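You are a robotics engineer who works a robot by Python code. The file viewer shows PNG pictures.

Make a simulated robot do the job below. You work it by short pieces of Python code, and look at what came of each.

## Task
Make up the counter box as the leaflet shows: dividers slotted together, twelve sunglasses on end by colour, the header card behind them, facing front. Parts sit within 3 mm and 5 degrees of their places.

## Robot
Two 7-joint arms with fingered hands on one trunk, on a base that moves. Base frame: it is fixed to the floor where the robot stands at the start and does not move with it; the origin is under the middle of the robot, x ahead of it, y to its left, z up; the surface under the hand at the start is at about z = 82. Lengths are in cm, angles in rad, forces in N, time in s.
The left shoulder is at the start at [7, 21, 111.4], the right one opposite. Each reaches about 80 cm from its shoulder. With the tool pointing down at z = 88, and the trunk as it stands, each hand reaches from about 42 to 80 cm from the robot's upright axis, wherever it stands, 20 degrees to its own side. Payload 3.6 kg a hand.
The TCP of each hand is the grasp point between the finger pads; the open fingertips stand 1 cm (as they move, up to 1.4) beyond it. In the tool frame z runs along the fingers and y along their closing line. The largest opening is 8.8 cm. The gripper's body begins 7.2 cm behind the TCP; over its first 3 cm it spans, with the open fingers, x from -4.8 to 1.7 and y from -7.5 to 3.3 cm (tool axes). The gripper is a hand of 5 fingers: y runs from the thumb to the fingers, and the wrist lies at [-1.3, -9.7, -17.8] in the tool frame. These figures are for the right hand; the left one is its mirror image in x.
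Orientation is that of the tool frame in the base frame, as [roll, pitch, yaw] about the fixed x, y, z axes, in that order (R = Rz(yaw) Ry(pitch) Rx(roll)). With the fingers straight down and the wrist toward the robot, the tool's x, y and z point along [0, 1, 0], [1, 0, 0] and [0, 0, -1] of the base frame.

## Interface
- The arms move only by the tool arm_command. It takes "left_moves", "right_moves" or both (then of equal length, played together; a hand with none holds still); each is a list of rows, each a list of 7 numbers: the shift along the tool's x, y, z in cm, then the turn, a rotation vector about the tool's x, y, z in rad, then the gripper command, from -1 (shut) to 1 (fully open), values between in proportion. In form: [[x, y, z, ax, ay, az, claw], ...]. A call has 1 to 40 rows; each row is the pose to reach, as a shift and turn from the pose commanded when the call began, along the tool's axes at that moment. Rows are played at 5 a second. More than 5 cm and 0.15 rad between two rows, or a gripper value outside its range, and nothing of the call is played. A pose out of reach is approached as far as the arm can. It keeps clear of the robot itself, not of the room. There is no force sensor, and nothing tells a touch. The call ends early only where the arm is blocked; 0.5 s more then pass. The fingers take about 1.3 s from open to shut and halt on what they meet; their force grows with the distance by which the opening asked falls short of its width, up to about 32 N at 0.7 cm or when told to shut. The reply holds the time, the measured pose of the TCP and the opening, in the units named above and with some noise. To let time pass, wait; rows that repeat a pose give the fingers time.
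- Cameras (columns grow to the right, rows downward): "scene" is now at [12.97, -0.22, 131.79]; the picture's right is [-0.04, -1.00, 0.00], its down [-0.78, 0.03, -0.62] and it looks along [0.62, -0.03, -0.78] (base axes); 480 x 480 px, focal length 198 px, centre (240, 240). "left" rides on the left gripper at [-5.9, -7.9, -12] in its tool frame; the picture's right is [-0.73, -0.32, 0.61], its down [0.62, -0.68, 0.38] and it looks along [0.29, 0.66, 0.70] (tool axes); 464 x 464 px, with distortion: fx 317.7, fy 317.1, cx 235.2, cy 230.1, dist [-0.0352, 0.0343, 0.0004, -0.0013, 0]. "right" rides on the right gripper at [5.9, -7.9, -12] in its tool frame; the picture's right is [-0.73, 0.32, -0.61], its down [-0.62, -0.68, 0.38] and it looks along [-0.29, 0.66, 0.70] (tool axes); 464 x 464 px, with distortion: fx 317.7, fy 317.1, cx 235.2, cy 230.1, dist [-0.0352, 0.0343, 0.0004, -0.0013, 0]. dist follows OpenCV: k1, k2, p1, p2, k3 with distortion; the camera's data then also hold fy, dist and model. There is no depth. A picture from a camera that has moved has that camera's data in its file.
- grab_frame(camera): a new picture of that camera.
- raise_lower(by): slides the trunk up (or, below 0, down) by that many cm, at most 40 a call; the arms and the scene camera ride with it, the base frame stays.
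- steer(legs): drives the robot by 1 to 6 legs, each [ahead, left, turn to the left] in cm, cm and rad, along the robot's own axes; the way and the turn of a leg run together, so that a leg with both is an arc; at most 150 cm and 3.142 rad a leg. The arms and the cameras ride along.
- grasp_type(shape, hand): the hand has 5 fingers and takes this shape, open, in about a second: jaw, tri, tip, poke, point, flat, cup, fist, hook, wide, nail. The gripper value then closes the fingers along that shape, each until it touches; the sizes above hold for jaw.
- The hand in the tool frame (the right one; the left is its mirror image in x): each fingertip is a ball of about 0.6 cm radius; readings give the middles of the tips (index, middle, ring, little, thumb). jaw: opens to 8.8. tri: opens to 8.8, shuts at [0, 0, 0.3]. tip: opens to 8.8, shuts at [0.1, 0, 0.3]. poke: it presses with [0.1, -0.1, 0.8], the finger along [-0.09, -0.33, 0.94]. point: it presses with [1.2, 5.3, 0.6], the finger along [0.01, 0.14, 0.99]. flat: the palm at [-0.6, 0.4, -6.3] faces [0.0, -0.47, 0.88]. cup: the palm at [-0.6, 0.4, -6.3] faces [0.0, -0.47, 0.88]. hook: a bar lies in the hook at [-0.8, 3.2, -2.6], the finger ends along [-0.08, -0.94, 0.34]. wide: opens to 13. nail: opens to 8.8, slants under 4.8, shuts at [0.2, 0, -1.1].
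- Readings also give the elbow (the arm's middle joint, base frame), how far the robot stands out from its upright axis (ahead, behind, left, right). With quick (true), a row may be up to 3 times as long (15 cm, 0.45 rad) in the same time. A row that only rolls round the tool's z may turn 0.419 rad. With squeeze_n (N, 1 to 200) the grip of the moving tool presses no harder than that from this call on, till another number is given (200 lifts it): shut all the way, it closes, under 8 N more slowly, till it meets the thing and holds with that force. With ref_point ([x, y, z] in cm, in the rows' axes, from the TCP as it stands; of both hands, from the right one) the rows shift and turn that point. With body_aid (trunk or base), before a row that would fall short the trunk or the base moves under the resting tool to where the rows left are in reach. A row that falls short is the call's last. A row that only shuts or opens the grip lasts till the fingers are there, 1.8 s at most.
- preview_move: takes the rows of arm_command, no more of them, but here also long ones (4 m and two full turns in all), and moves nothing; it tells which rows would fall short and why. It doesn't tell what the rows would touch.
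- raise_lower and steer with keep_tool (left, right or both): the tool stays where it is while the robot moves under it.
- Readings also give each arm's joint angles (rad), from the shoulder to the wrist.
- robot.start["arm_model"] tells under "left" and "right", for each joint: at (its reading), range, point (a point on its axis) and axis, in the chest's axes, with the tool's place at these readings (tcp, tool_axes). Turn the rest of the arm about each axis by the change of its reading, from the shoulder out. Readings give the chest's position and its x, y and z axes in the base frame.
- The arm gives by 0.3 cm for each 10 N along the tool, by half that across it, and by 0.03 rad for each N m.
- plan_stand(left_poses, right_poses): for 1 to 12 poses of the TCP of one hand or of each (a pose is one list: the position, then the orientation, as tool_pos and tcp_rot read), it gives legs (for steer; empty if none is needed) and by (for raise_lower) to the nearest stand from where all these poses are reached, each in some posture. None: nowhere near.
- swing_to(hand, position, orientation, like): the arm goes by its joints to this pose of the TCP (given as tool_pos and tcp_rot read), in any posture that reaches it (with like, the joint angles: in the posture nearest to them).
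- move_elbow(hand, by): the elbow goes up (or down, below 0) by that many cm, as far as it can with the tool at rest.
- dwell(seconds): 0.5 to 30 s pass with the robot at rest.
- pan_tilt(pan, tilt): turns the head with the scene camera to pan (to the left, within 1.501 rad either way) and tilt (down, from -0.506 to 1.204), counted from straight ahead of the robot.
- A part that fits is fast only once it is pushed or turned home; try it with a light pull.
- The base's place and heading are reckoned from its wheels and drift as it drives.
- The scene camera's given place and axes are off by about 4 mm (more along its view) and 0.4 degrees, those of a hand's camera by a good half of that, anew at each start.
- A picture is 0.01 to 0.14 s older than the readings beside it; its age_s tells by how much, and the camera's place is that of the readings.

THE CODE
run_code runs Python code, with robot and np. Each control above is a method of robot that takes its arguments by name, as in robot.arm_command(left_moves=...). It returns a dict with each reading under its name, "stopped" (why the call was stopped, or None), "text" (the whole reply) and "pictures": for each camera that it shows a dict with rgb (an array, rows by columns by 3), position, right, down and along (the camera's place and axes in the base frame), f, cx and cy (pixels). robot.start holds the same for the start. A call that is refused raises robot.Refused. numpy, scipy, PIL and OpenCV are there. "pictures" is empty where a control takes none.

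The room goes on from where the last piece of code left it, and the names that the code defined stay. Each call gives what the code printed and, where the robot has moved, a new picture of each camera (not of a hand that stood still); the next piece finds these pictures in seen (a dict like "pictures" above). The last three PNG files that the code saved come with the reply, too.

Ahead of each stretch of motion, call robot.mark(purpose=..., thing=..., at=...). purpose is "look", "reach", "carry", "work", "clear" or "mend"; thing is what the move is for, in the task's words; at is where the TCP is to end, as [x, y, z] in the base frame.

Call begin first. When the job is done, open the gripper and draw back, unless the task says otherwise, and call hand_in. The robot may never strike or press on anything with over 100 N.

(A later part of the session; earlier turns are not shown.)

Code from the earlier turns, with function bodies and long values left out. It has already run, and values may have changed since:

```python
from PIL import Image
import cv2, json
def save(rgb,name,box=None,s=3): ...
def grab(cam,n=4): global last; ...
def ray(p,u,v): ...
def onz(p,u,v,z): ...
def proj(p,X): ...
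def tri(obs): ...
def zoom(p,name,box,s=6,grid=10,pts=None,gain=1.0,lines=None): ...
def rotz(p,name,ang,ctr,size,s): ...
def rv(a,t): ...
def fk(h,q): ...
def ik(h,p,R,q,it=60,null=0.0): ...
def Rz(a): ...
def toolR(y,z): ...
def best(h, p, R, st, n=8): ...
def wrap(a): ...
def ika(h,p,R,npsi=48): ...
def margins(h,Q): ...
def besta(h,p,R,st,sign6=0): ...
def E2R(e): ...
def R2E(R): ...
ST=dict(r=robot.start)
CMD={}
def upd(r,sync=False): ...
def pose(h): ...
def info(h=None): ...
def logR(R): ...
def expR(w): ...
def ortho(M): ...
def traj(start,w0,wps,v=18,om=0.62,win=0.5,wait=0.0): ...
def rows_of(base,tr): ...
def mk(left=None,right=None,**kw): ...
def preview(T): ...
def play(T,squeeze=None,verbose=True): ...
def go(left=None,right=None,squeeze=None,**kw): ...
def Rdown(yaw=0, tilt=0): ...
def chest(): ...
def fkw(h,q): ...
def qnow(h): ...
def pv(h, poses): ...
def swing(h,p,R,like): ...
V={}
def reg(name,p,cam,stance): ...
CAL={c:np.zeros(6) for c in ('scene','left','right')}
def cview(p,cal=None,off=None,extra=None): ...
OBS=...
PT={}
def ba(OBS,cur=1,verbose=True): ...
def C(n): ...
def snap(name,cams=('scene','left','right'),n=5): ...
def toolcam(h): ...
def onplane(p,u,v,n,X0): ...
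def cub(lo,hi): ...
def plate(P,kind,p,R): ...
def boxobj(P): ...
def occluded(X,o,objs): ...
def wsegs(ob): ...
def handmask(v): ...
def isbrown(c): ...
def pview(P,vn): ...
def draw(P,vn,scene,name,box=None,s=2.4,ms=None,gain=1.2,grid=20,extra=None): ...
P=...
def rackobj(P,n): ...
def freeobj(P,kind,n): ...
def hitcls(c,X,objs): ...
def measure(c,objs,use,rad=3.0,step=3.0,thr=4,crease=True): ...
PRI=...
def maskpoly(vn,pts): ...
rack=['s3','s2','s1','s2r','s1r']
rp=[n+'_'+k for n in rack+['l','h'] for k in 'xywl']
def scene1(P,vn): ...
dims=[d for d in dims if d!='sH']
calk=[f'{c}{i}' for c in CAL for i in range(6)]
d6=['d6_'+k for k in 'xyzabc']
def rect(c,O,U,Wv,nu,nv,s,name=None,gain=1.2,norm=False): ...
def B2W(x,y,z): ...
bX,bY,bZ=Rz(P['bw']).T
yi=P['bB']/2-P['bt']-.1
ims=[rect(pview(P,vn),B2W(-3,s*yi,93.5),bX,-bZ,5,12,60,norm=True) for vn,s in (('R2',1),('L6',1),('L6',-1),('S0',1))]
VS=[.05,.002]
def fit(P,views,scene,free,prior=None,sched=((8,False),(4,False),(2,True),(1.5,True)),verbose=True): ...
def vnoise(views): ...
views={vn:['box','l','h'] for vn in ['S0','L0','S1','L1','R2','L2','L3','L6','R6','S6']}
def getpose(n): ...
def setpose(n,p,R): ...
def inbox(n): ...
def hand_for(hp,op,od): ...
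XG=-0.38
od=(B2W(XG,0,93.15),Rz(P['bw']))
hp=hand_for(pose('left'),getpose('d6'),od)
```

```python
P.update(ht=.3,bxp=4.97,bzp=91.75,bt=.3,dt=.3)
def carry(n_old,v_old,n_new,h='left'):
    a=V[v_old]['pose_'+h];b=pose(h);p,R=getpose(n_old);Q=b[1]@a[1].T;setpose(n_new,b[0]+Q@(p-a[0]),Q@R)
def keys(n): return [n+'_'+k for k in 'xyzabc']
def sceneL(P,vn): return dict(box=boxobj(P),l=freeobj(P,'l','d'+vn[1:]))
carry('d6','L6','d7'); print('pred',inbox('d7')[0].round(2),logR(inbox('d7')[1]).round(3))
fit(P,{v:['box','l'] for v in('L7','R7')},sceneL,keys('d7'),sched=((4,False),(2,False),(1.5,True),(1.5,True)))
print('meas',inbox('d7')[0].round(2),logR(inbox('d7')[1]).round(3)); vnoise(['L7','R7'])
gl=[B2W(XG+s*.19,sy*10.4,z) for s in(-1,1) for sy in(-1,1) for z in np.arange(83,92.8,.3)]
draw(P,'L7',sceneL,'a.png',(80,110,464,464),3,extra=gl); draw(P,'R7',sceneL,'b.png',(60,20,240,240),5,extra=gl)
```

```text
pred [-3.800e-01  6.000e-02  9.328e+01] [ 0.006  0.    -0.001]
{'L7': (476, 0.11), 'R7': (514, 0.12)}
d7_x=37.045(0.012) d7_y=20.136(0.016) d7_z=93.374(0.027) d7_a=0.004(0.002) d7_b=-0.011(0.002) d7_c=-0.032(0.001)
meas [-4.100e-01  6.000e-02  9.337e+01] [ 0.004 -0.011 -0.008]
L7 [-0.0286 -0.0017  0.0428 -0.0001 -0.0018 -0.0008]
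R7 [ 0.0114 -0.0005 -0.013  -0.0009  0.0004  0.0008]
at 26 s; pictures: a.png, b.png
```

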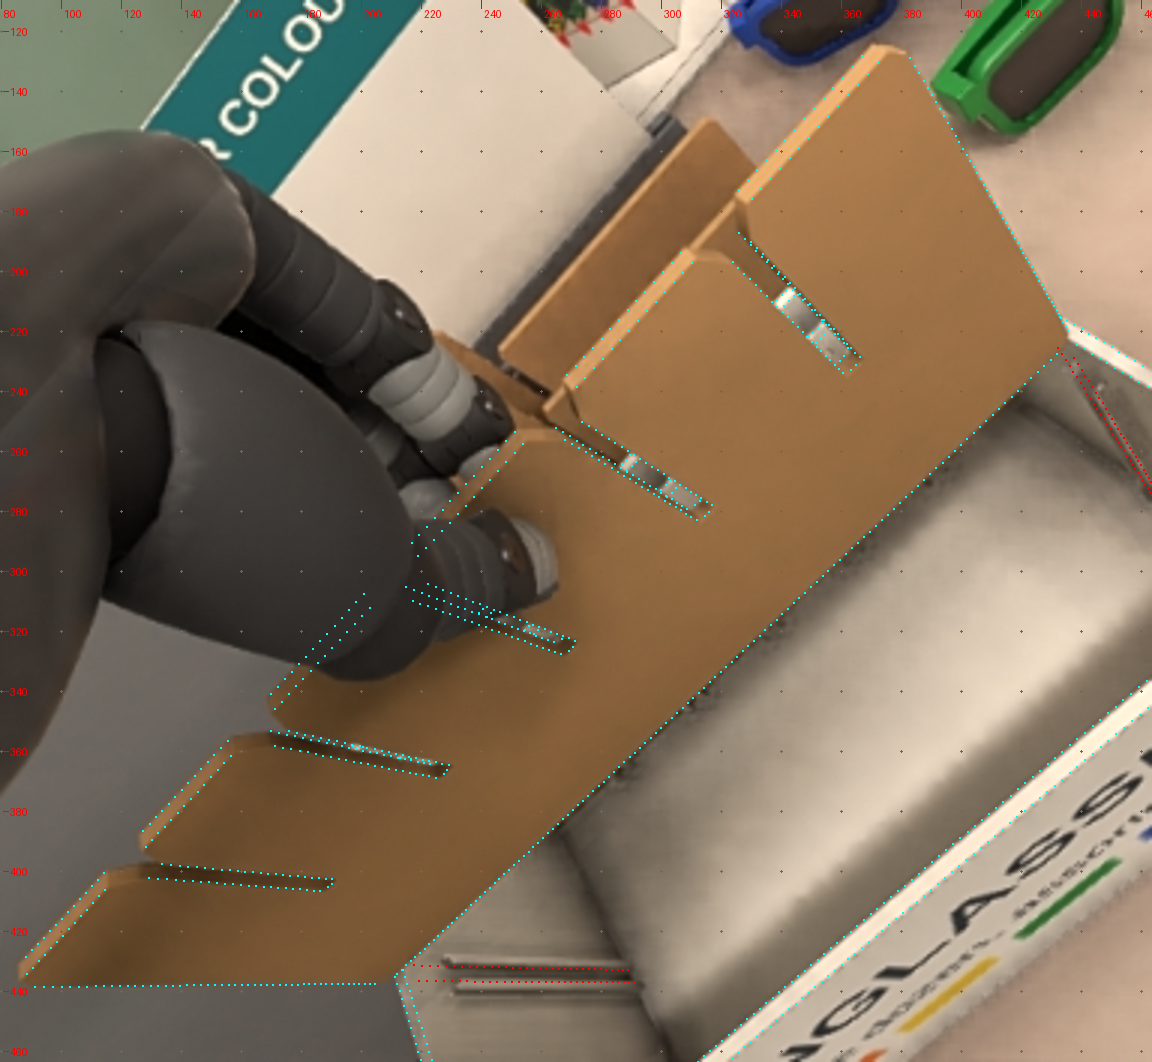

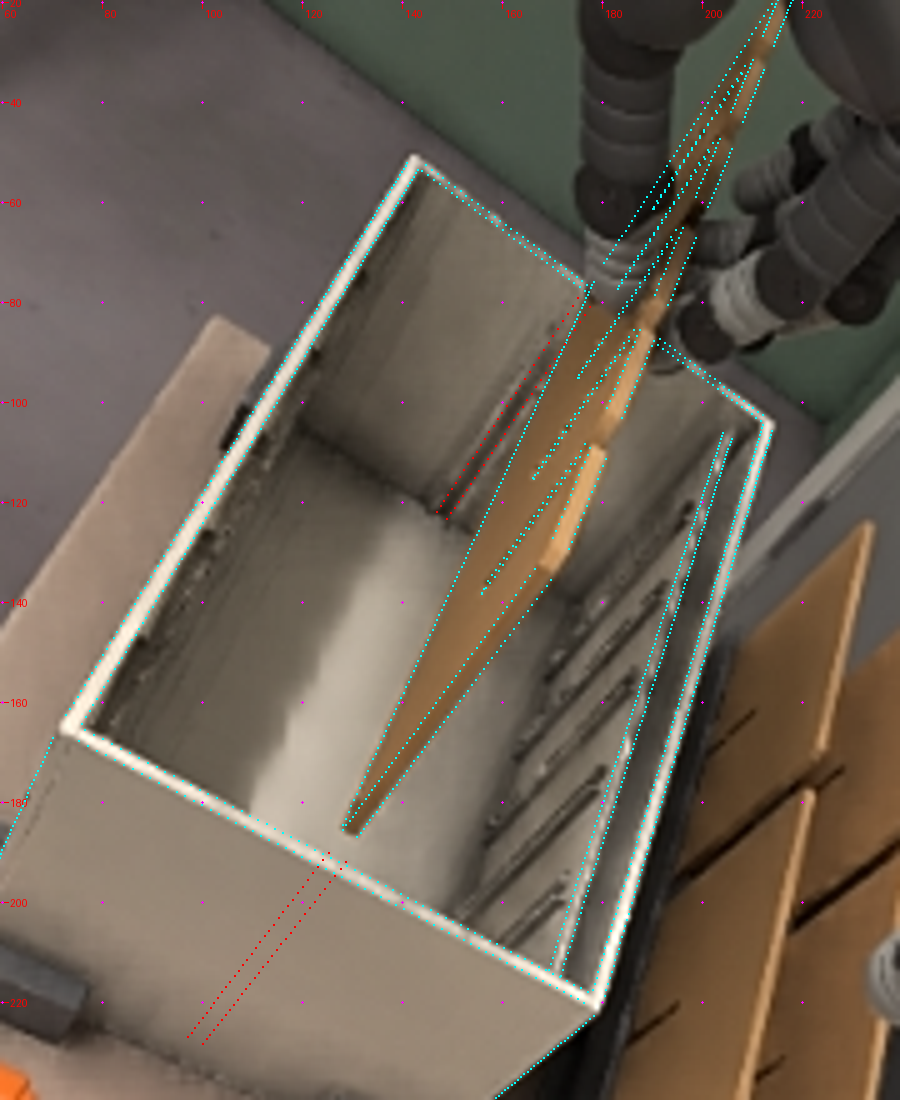

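```python
def aim(n,x,y,z,R=None,h='left'):
    hp=hand_for(CMD[h],getpose(n),(B2W(x,y,z),Rz(P['bw']) if R is None else R)); return dict(p=hp[0],R=hp[1])
go(left=[dict(**aim('d7',XG,0,93.0),v=2,om=.1),dict(**aim('d7',XG,0,89.8),v=3)],win=.3); print(ST['r']['left_fingertips'])
snap('8',('left','right'),4)
carry('d7','L7','d8'); print('pred',inbox('d8')[0].round(2),logR(inbox('d8')[1]).round(3))
fit(P,{v:['box','l'] for v in('L8','R8')},sceneL,keys('d8'),sched=((6,False),(3,False),(2,False),(1.5,True),(1.5,True)))
print('meas',inbox('d8')[0].round(2),logR(inbox('d8')[1]).round(3))
draw(P,'L8',sceneL,'a.png',(80,110,464,464),3); draw(P,'R8',sceneL,'b.png',(60,20,240,240),5)
```

```text
left at [37.17 18.85 97.89] err [0.07 0.1  0.03] [-0.002  0.001 -0.   ] w 0.12 q [1.72, 0.86, -2.19, 2.28, 0.48, -1.08, 1.65]
[[-0.51, 0.53, 0.28], [0.9, 0.4, 0.15], [2.36, 0.23, -0.02], [3.51, 0.36, -0.97], [0.0, -0.61, 0.19]]
pred [-3.20e-01  3.00e-02  8.97e+01] [-0.007  0.     0.001]
{'L8': (472, 0.14), 'R8': (456, 0.14)}
d8_x=37.133(0.014) d8_y=20.131(0.016) d8_z=89.740(0.032) d8_a=0.000(0.002) d8_b=-0.007(0.002) d8_c=-0.023(0.001)
meas [-3.200e-01  6.000e-02  8.974e+01] [ 0.001 -0.007  0.002]
at 28 s; pictures: scene, left, a.png, b.png
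```

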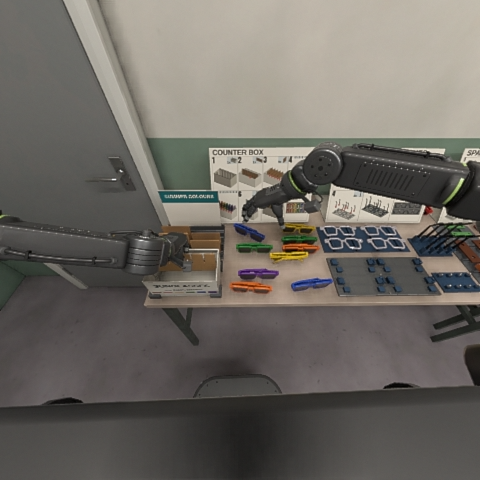

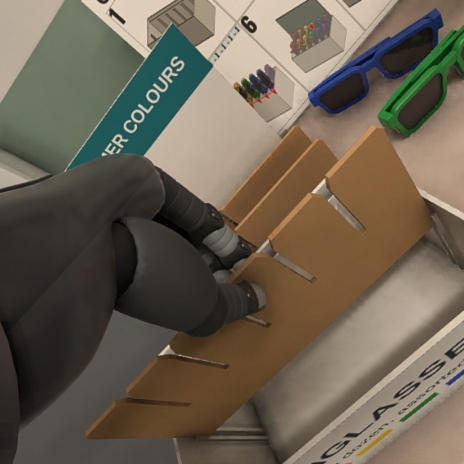

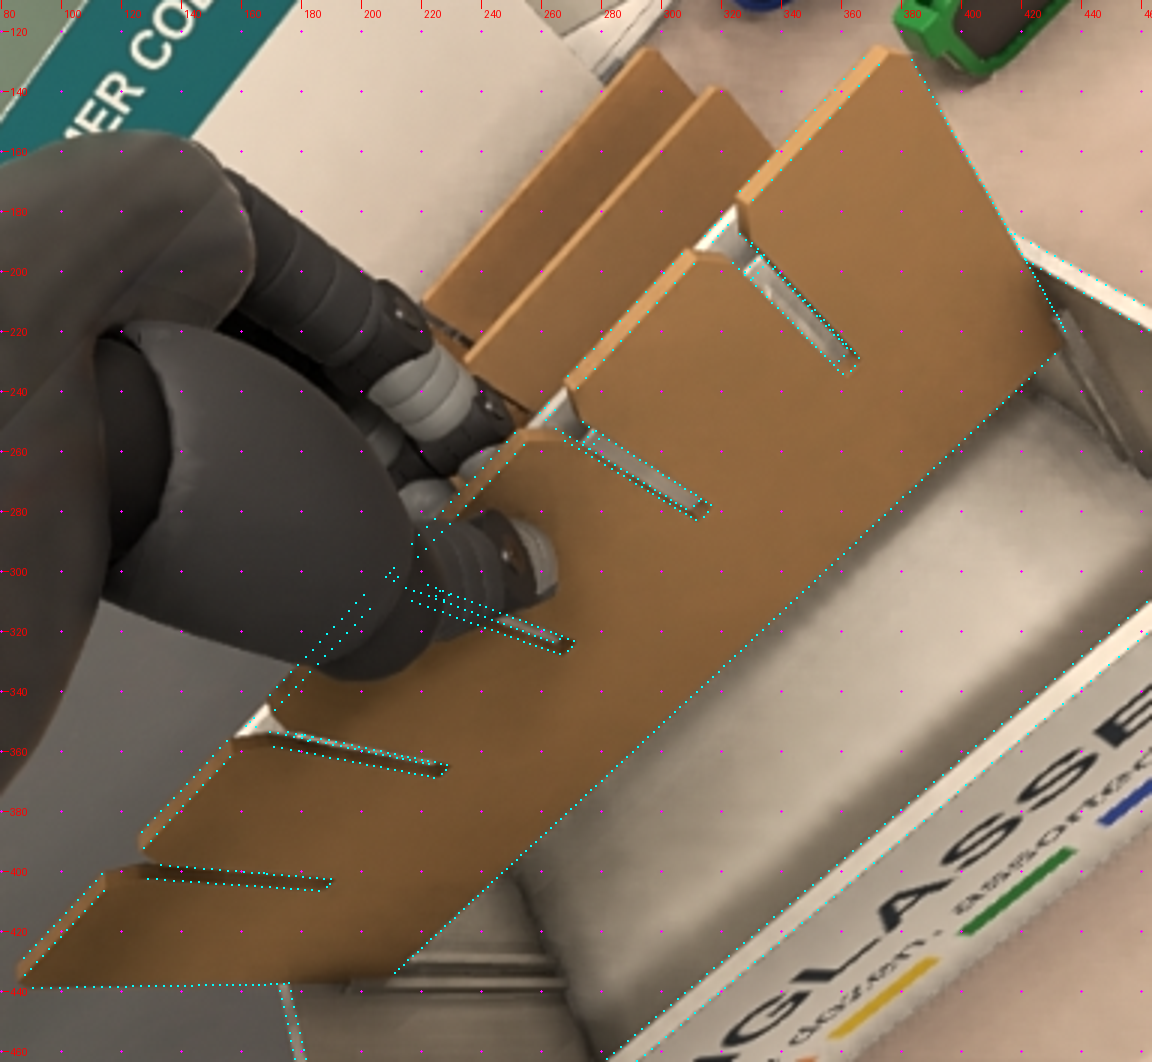

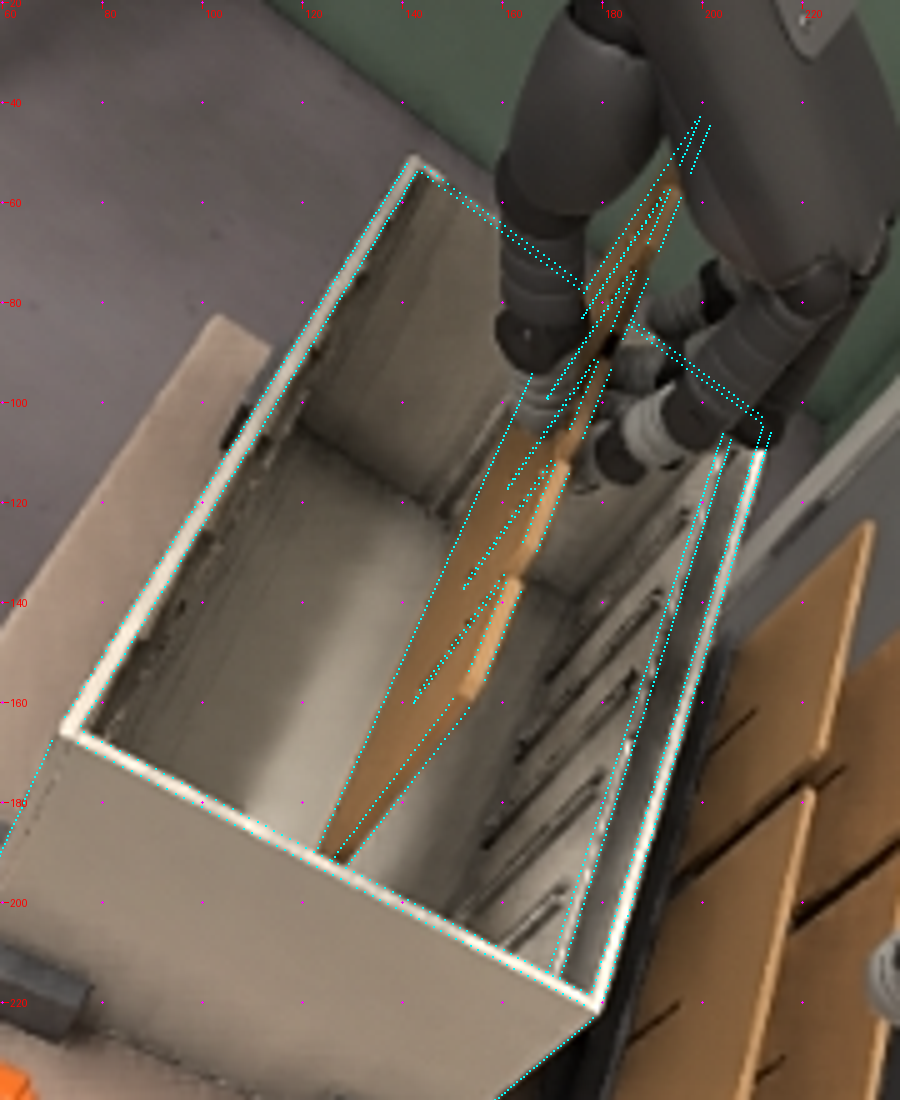

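```python
go(left=[dict(**aim('d8',XG+.03,.03,82.65),v=6)],win=.4); print(ST['r']['left_fingertips'])
snap('9',('left','right'),4)
carry('d8','L8','d9'); print('pred',inbox('d9')[0].round(2),logR(inbox('d9')[1]).round(3))
fit(P,{v:['box','l'] for v in('L9','R9')},sceneL,keys('d9'),sched=((6,False),(3,False),(2,False),(1.5,True),(1.5,True)))
print('meas',inbox('d9')[0].round(2),logR(inbox('d9')[1]).round(3))
draw(P,'L9',sceneL,'a.png',(0,0,464,464),2.4); draw(P,'R9',sceneL,'b.png',(60,20,300,280),4.2)
```

```text
left at [37.05 18.77 90.86] err [-0.07  0.05  0.09] [-0.     0.005  0.   ] w 0.22 q [1.5, 0.82, -2.16, 2.15, 0.31, -1.04, 1.69]
[[-0.51, 0.53, 0.28], [0.9, 0.47, 0.09], [2.36, 0.23, -0.02], [3.51, 0.36, -0.97], [0.0, -0.61, 0.19]]
pred [-5.200e-01 -2.000e-02  8.271e+01] [0.001 0.004 0.   ]
{'L9': (573, 0.13), 'R9': (363, 0.15)}
d9_x=37.144(0.018) d9_y=20.080(0.014) d9_z=82.803(0.015) d9_a=-0.001(0.002) d9_b=-0.010(0.002) d9_c=-0.026(0.002)
meas [-3.10e-01  1.00e-02  8.28e+01] [-0.001 -0.01  -0.001]
at 30 s; pictures: scene, left, a.png, b.png
```

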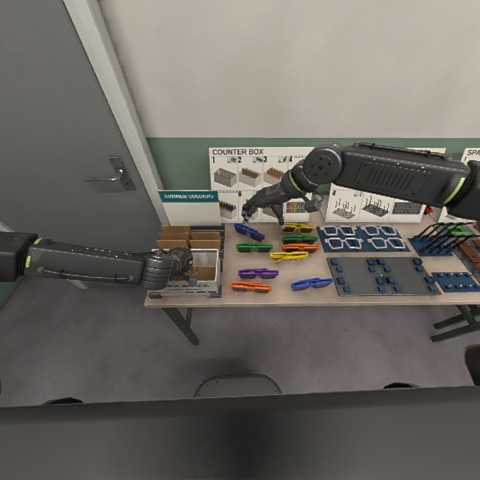

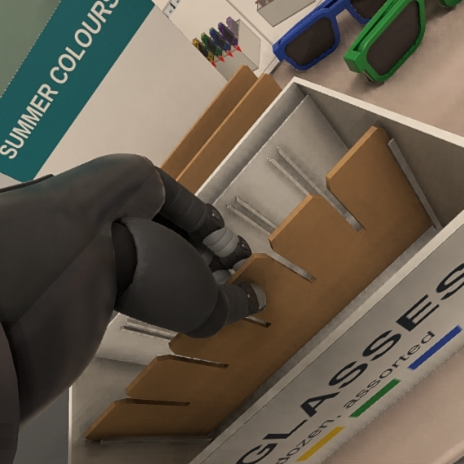

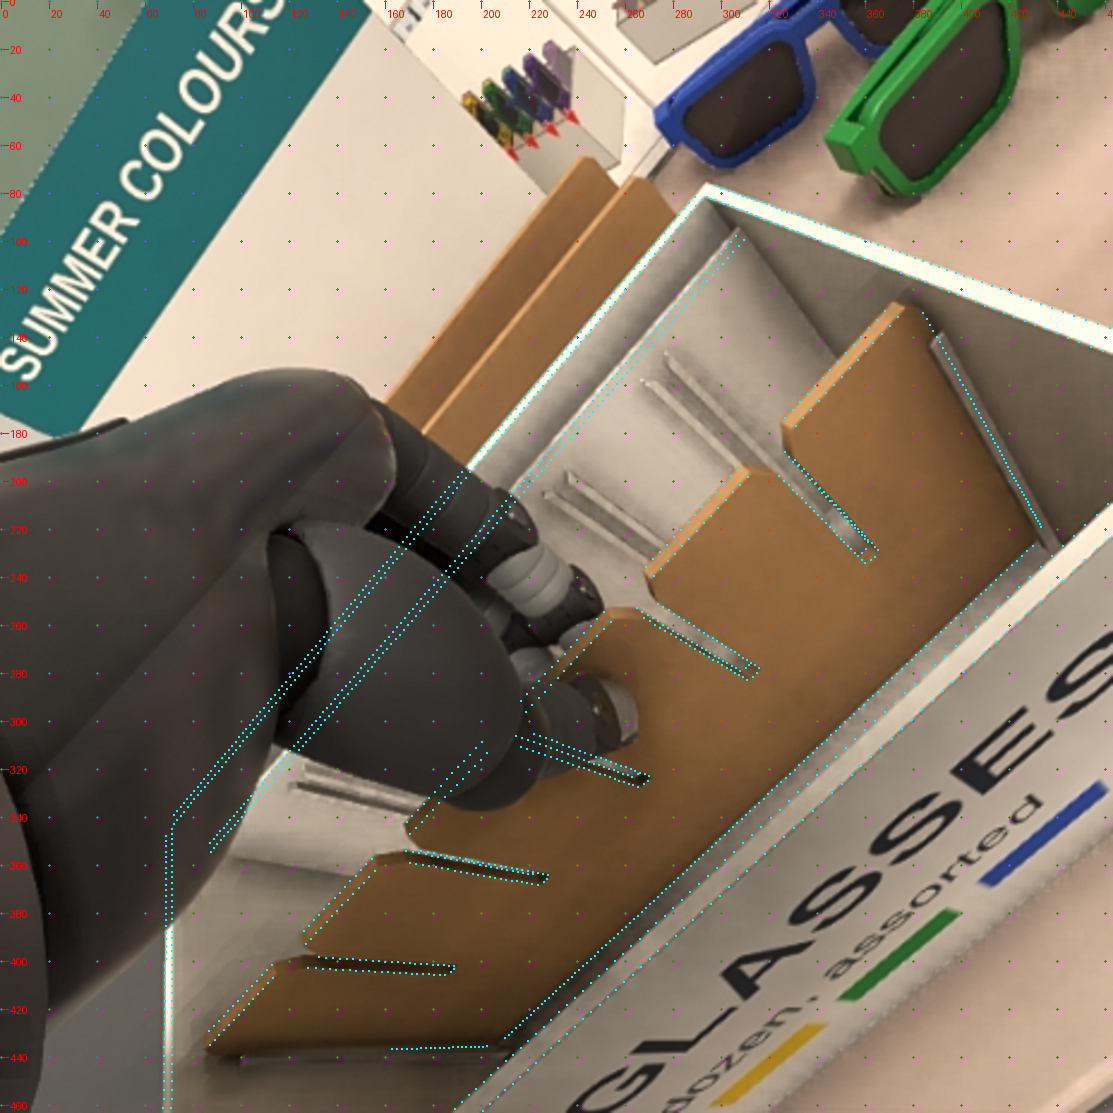

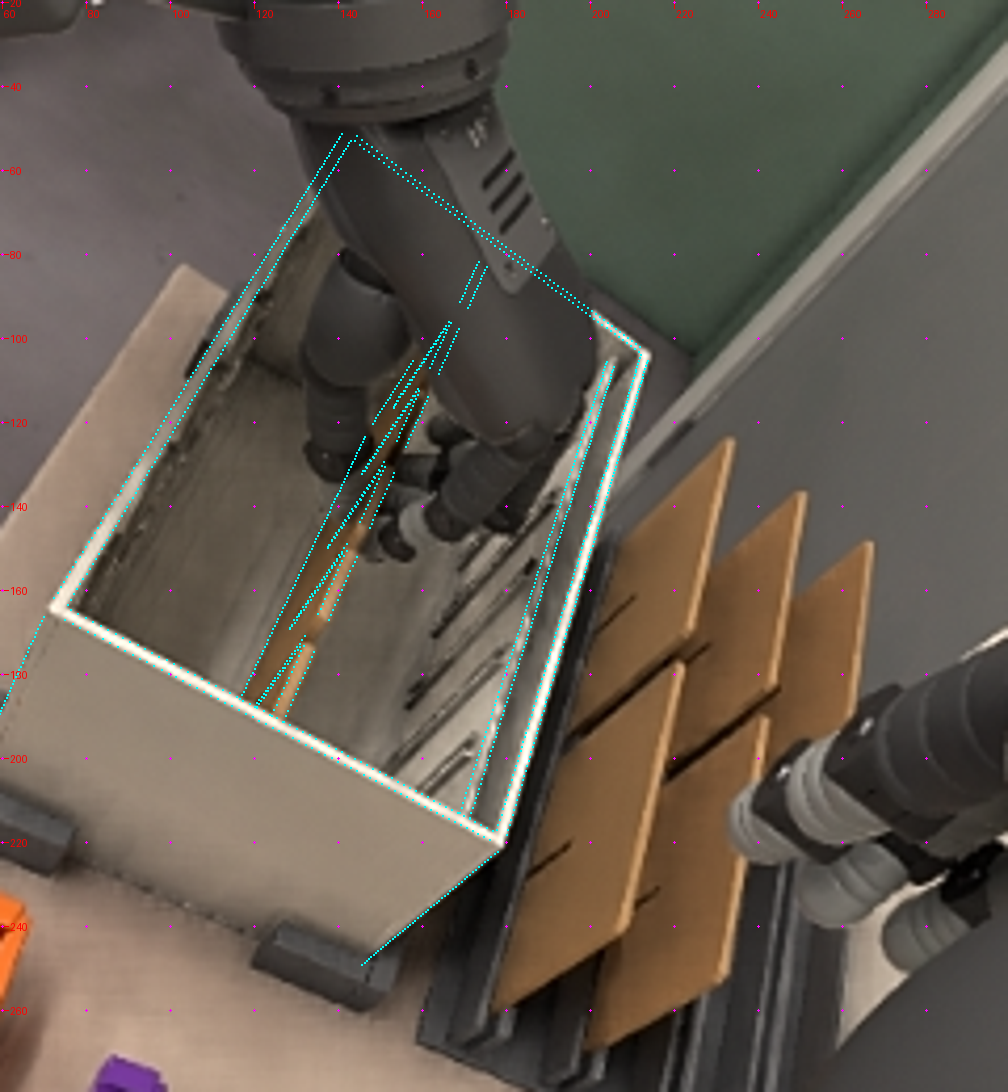

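```python
def C(n): return pview(P,n)
def tri2(obs): return tri([(C(v),*uv) for v,uv in obs.items()])
for n in ['s1TL','s1TR','s2TL','s2TR','s3TL','s3TR','s1rTL','s1rTR','s2rTL','s2rTR','lTL','hTL','hTR']:
    X,e=tri2(OBS[n]);PT[n]=X;print(n,X.round(2),np.abs(e).max())
RK={}
for n in rack:
    m=(PT[n+'TL']+PT[n+'TR'])/2; RK[n]=m; P[n+'_x'],P[n+'_y'],P[n+'_l'],P[n+'_w']=m[0],m[1],0,-.025
P['sH']=P['lH'];P['sS']=P['lS'];P['sL']=10.3
def scene2(P,vn):
    o=sceneL(P,vn)
    for n in rack: o[n]=rackobj(P,n)
    return o
draw(P,'R9',scene2,'a.png',(150,110,300,280),6); draw(P,'L8',scene2,'b.png',(200,100,400,260),5)
zoom(V['L9'],'c.png',(210,70,440,240),5,gain=1.2)
```

```text
s1TL [47.83 30.66 92.02] 1.5
s1TR [47.63 20.54 91.79] 0.5
s2TL [51.35 30.54 92.  ] 1.1
s2TR [51.08 20.33 92.04] 0.3
s3TL [54.79 30.44 92.08] 1.4
s3TR [54.57 20.34 91.96] 1.7
s1rTL [47.43 19.07 91.99] 0.3
s1rTR [47.42  8.99 91.7 ] 0.3
s2rTL [51.   19.02 92.03] 2.7
s2rTR [51.01  8.94 91.66] 0.4
lTL [58.26 30.01 92.02] 1.3
hTL [ 61.05  29.99 102.41] 1.0
hTR [ 60.34   9.17 102.62] 2.2
at 30 s; pictures: a.png, b.png, c.png
```

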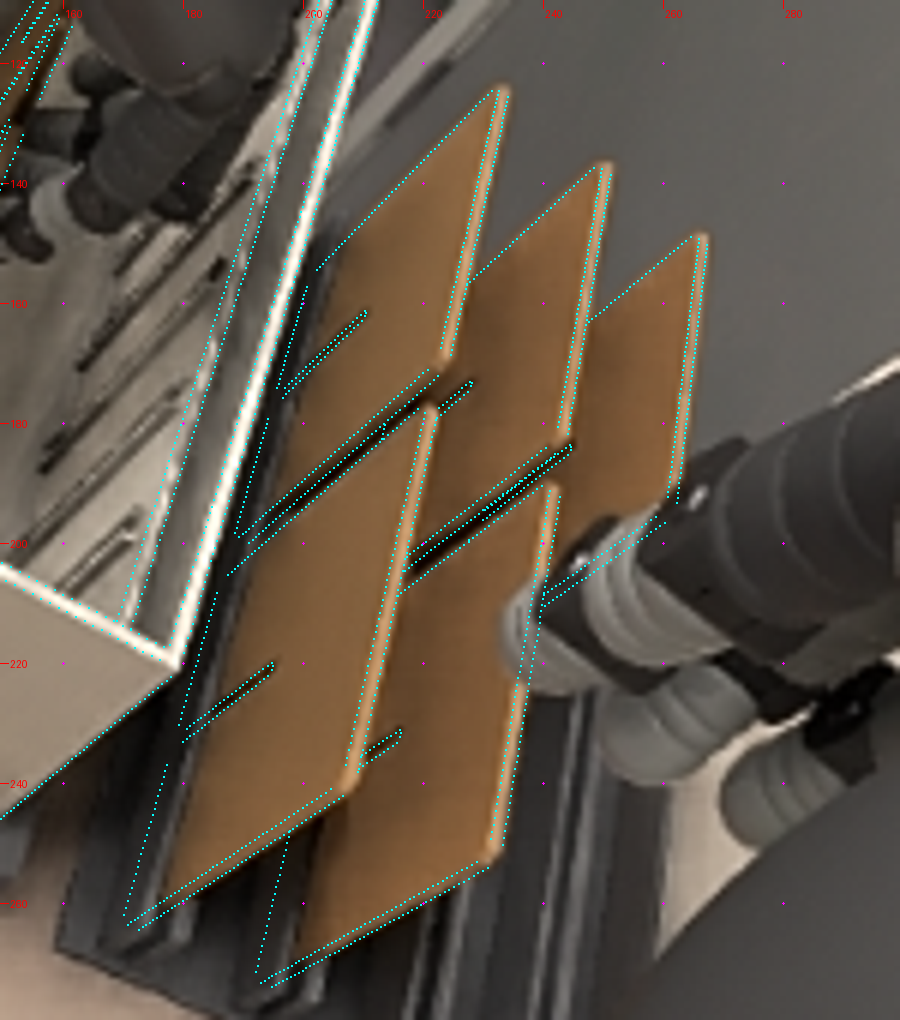

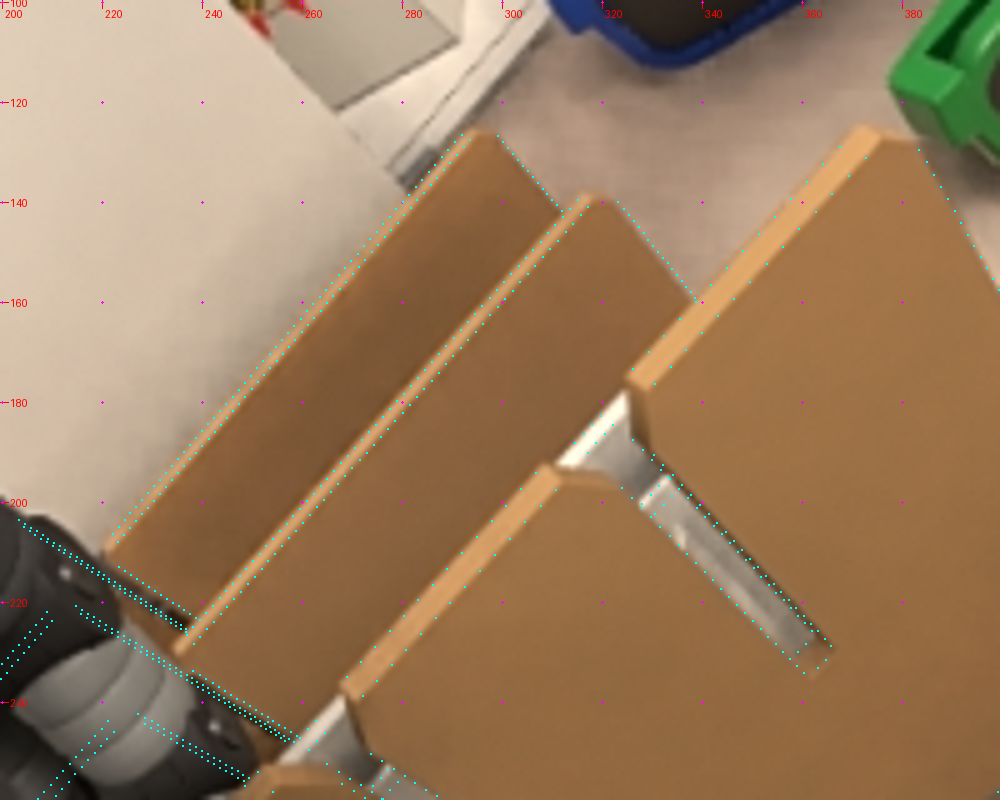

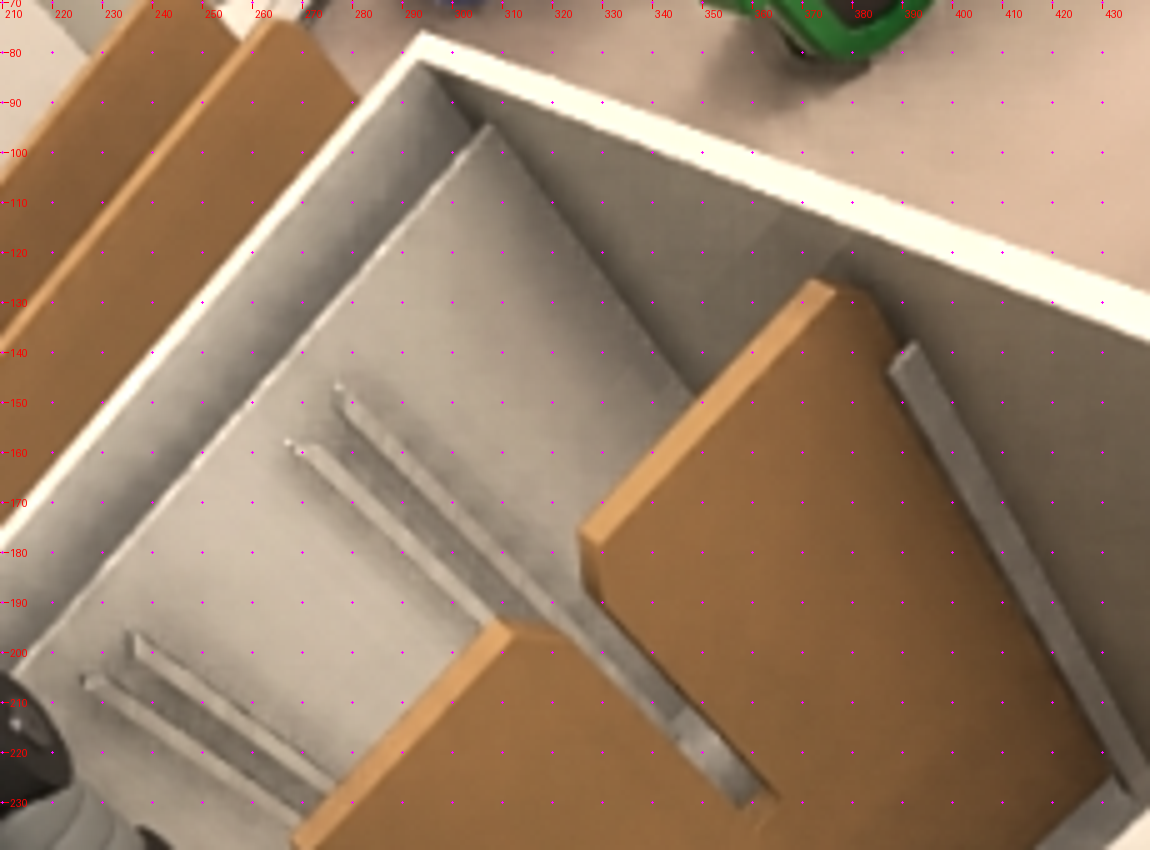

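```python
def up(h,dz,dx=0,dy=0): return CMD[h][0]+[dx,dy,dz]
def release(h,w):
    return play({h:[(CMD[h][0],CMD[h][1],w)]})
def shut(h,sq):
    return play({h:[(CMD[h][0],CMD[h][1],0)]},squeeze=sq)
OFFS=-3.0
def rackgrasp(n): return RK[n]*[1,1,0]+Rz(-.025)@[0.05,OFFS,0]+[0,0,91.15]
robot.mark(purpose='clear',thing='long divider',at=up('left',4).tolist())
release('left',1.5)
g=rackgrasp('s1')
go(left=[dict(p=up('left',3.5),v=10)],win=.3)
robot.mark(purpose='reach',thing='short divider',at=g.tolist())
go(left=[dict(p=up('left',2.5,2),v=14),dict(p=g+[0,0,4.5],R=Rdown(-.025),v=14),dict(p=g,v=7)],win=.4)
snap('10',('left','right'),3)
r=shut('left',10); print(r['left_fingertips'])
draw(P,'L10',lambda P,vn:{n:rackobj(P,n) for n in rack},'a.png'); zoom(V['R10'],'b.png',(60,20,300,280),4.2,grid=20,gain=1.2)
```

```text
left at [37.05 18.73 90.87] err [-0.07  0.01  0.1 ] [-0.     0.005  0.   ] w 1.46 q [1.5, 0.82, -2.16, 2.15, 0.31, -1.04, 1.69]
left at [36.98 18.93 94.33] err [-0.14  0.21  0.06] [-0.     0.005  0.   ] w 1.53 q [1.59, 0.86, -2.15, 2.22, 0.4, -1.06, 1.65]
left at [47.74 22.65 91.15] err [0.04 0.05 0.  ] [ 0.001 -0.002 -0.002] w 1.53 q [1.56, 0.73, -2.13, 1.72, 0.67, -0.8, 1.51]
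left at [47.74 22.64 91.14] err [ 0.04  0.04 -0.01] [-0.    -0.001 -0.003] w 0.0 q [1.56, 0.73, -2.13, 1.72, 0.67, -0.79, 1.51]
[[-0.4, 0.4, 0.4], [0.93, 0.49, 0.17], [2.4, 0.39, 0.1], [3.59, 0.09, -0.98], [0.1, -0.69, 0.31]]
at 36 s; pictures: scene, left, a.png, b.png
```

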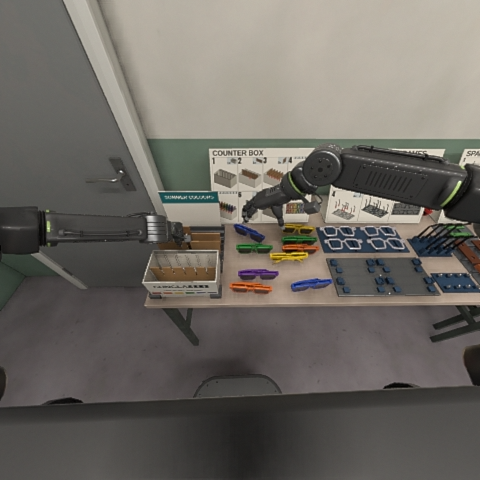

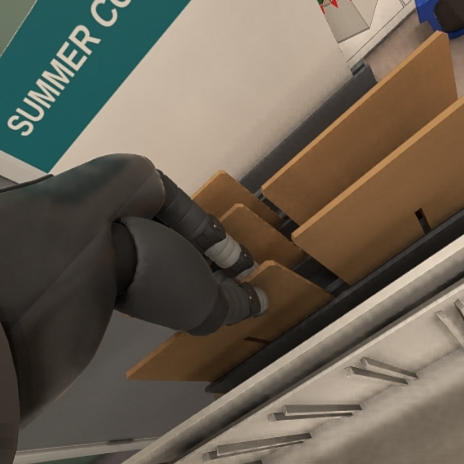

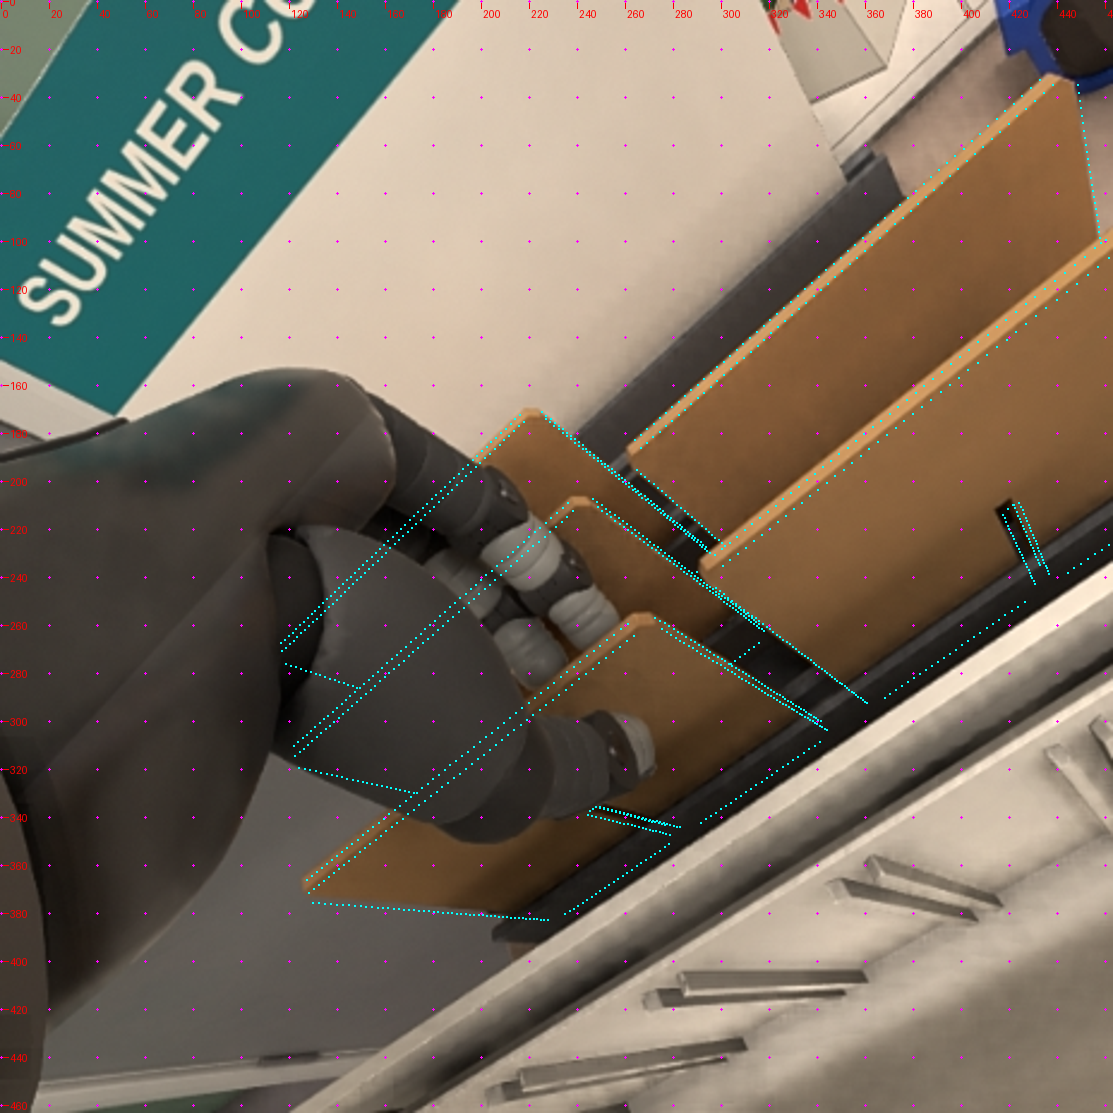

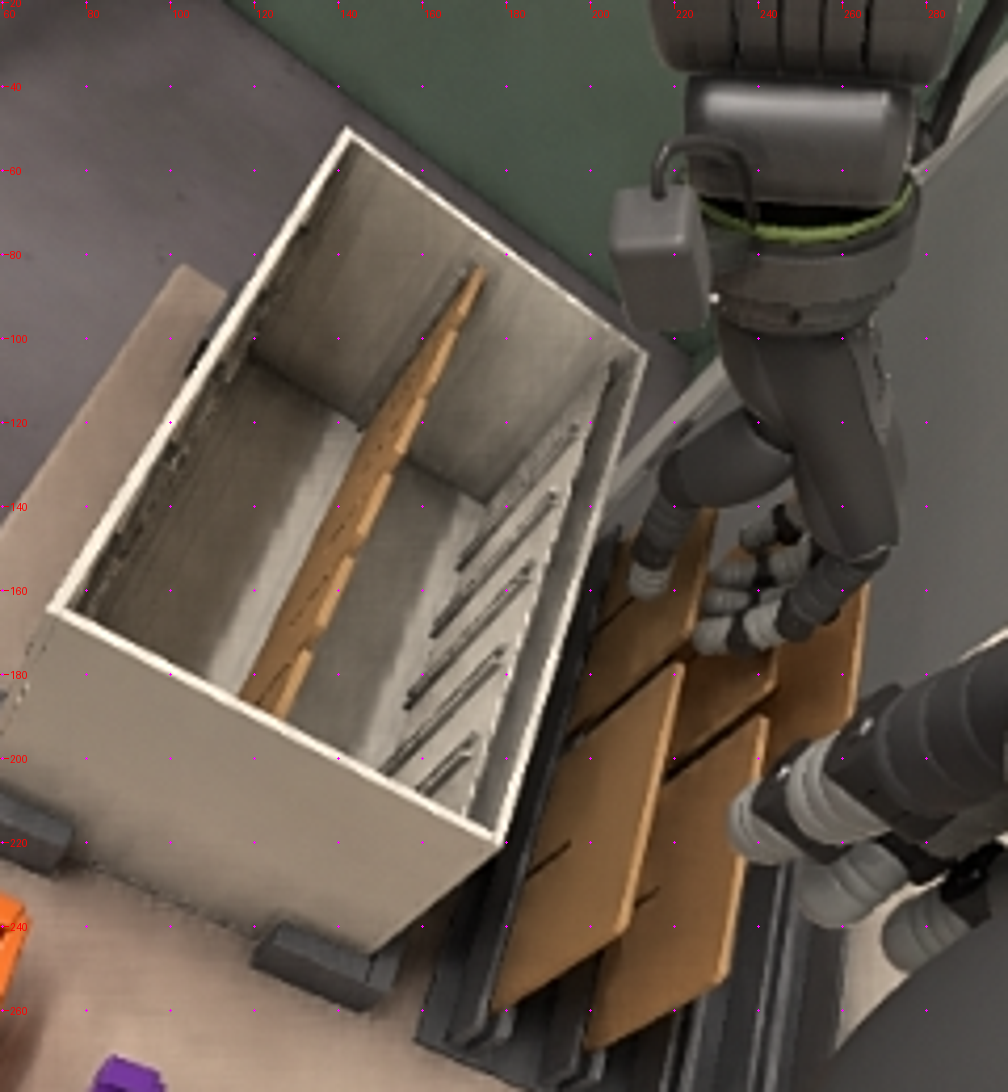

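```python
def inhand(n,vn,h='left'):
    a=V[vn]['pose_'+h];p,R=getpose(n);return a[1].T@(p-a[0]),a[1].T@R
Rrel=inhand('d6','L6')[1]; print(logR(Rdown(0)@Rrel))
def guess_short(n):
    a=pose('left'); p=a[1].T@(RK[n]*[1,1,0]+[0,0,P['z0']]-a[0]); R=a[1].T@Rz(-.025)
    Q=Rrel@R.T; return Q@(p-[0,0,.3])+[0,0,.3],Rrel
RS=lambda: Rz(P['bw']-np.pi/2)
def hand_from(rel,p,R):
    Rh=R@rel[1].T; return dict(p=p-Rh@rel[0],R=Rh)
def from_hand(rel,h='left'):
    a=pose(h); return a[0]+a[1]@rel[0],a[1]@rel[1]
def sceneS(P,vn):
    o=dict(box=boxobj(P),l=plate(P,'l',B2Wp(P,XG,0,82.8),Rz(P['bw'])))
    for k in DONE: o[f'p{k}']=plate(P,'s',B2Wp(P,XG,k*3.6,82.8),Rz(P['bw']-np.pi/2))
    if 'd'+vn[1:]+'_x' in P: o['s']=freeobj(P,'s','d'+vn[1:])
    return o
def B2Wp(P,x,y,z): return np.array([P['bx'],P['by'],0])+Rz(P['bw'])@[x,y,z]
DONE=[]
rel=guess_short('s1'); hp=hand_from(rel,B2W(XG,-7.2,94.2),RS()); print(hp['p'])
robot.mark(purpose='carry',thing='short divider',at=(hp['p']-[0,0,11]).tolist())
T=mk(left=[dict(p=up('left',2.5),v=8),dict(p=up('left',12.3),v=15),dict(**hp)]); preview(T); r=play(T); print(r['left_fingertips'])
snap('11'); setpose('d11',*from_hand(rel))
draw(P,'L11',sceneS,'a.png'); draw(P,'R11',sceneS,'b.png',(60,0,300,260),4.2); draw(P,'S11',sceneS,'c.png',(130,200,240,310),8,grid=10)
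```

```text
[-0.03458175  0.09289359  0.15526647]
[ 33.9269821   12.88935375 102.69883983]
22 rows: every row is in reach
left fingertips at the last pose, as now bent (base frame): [[33.5, 12.5, 102.3], [34.7, 12.2, 102.6], [36.1, 12.1, 102.7], [37.4, 12.2, 103.9], [34.0, 13.5, 102.3]]
left at [ 33.92  12.9  102.71] err [-0.01  0.01  0.01] [0.001 0.002 0.001] w 0.0 q [1.68, 0.88, -1.9, 1.95, 2.14, -0.79, -1.02]
[[-0.61, 0.39, 0.43], [0.98, 0.36, 0.2], [2.3, 0.32, -0.02], [3.64, 0.13, -1.05], [0.1, -0.69, 0.31]]
at 41 s; pictures: scene, left, a.png, b.png, c.png
```

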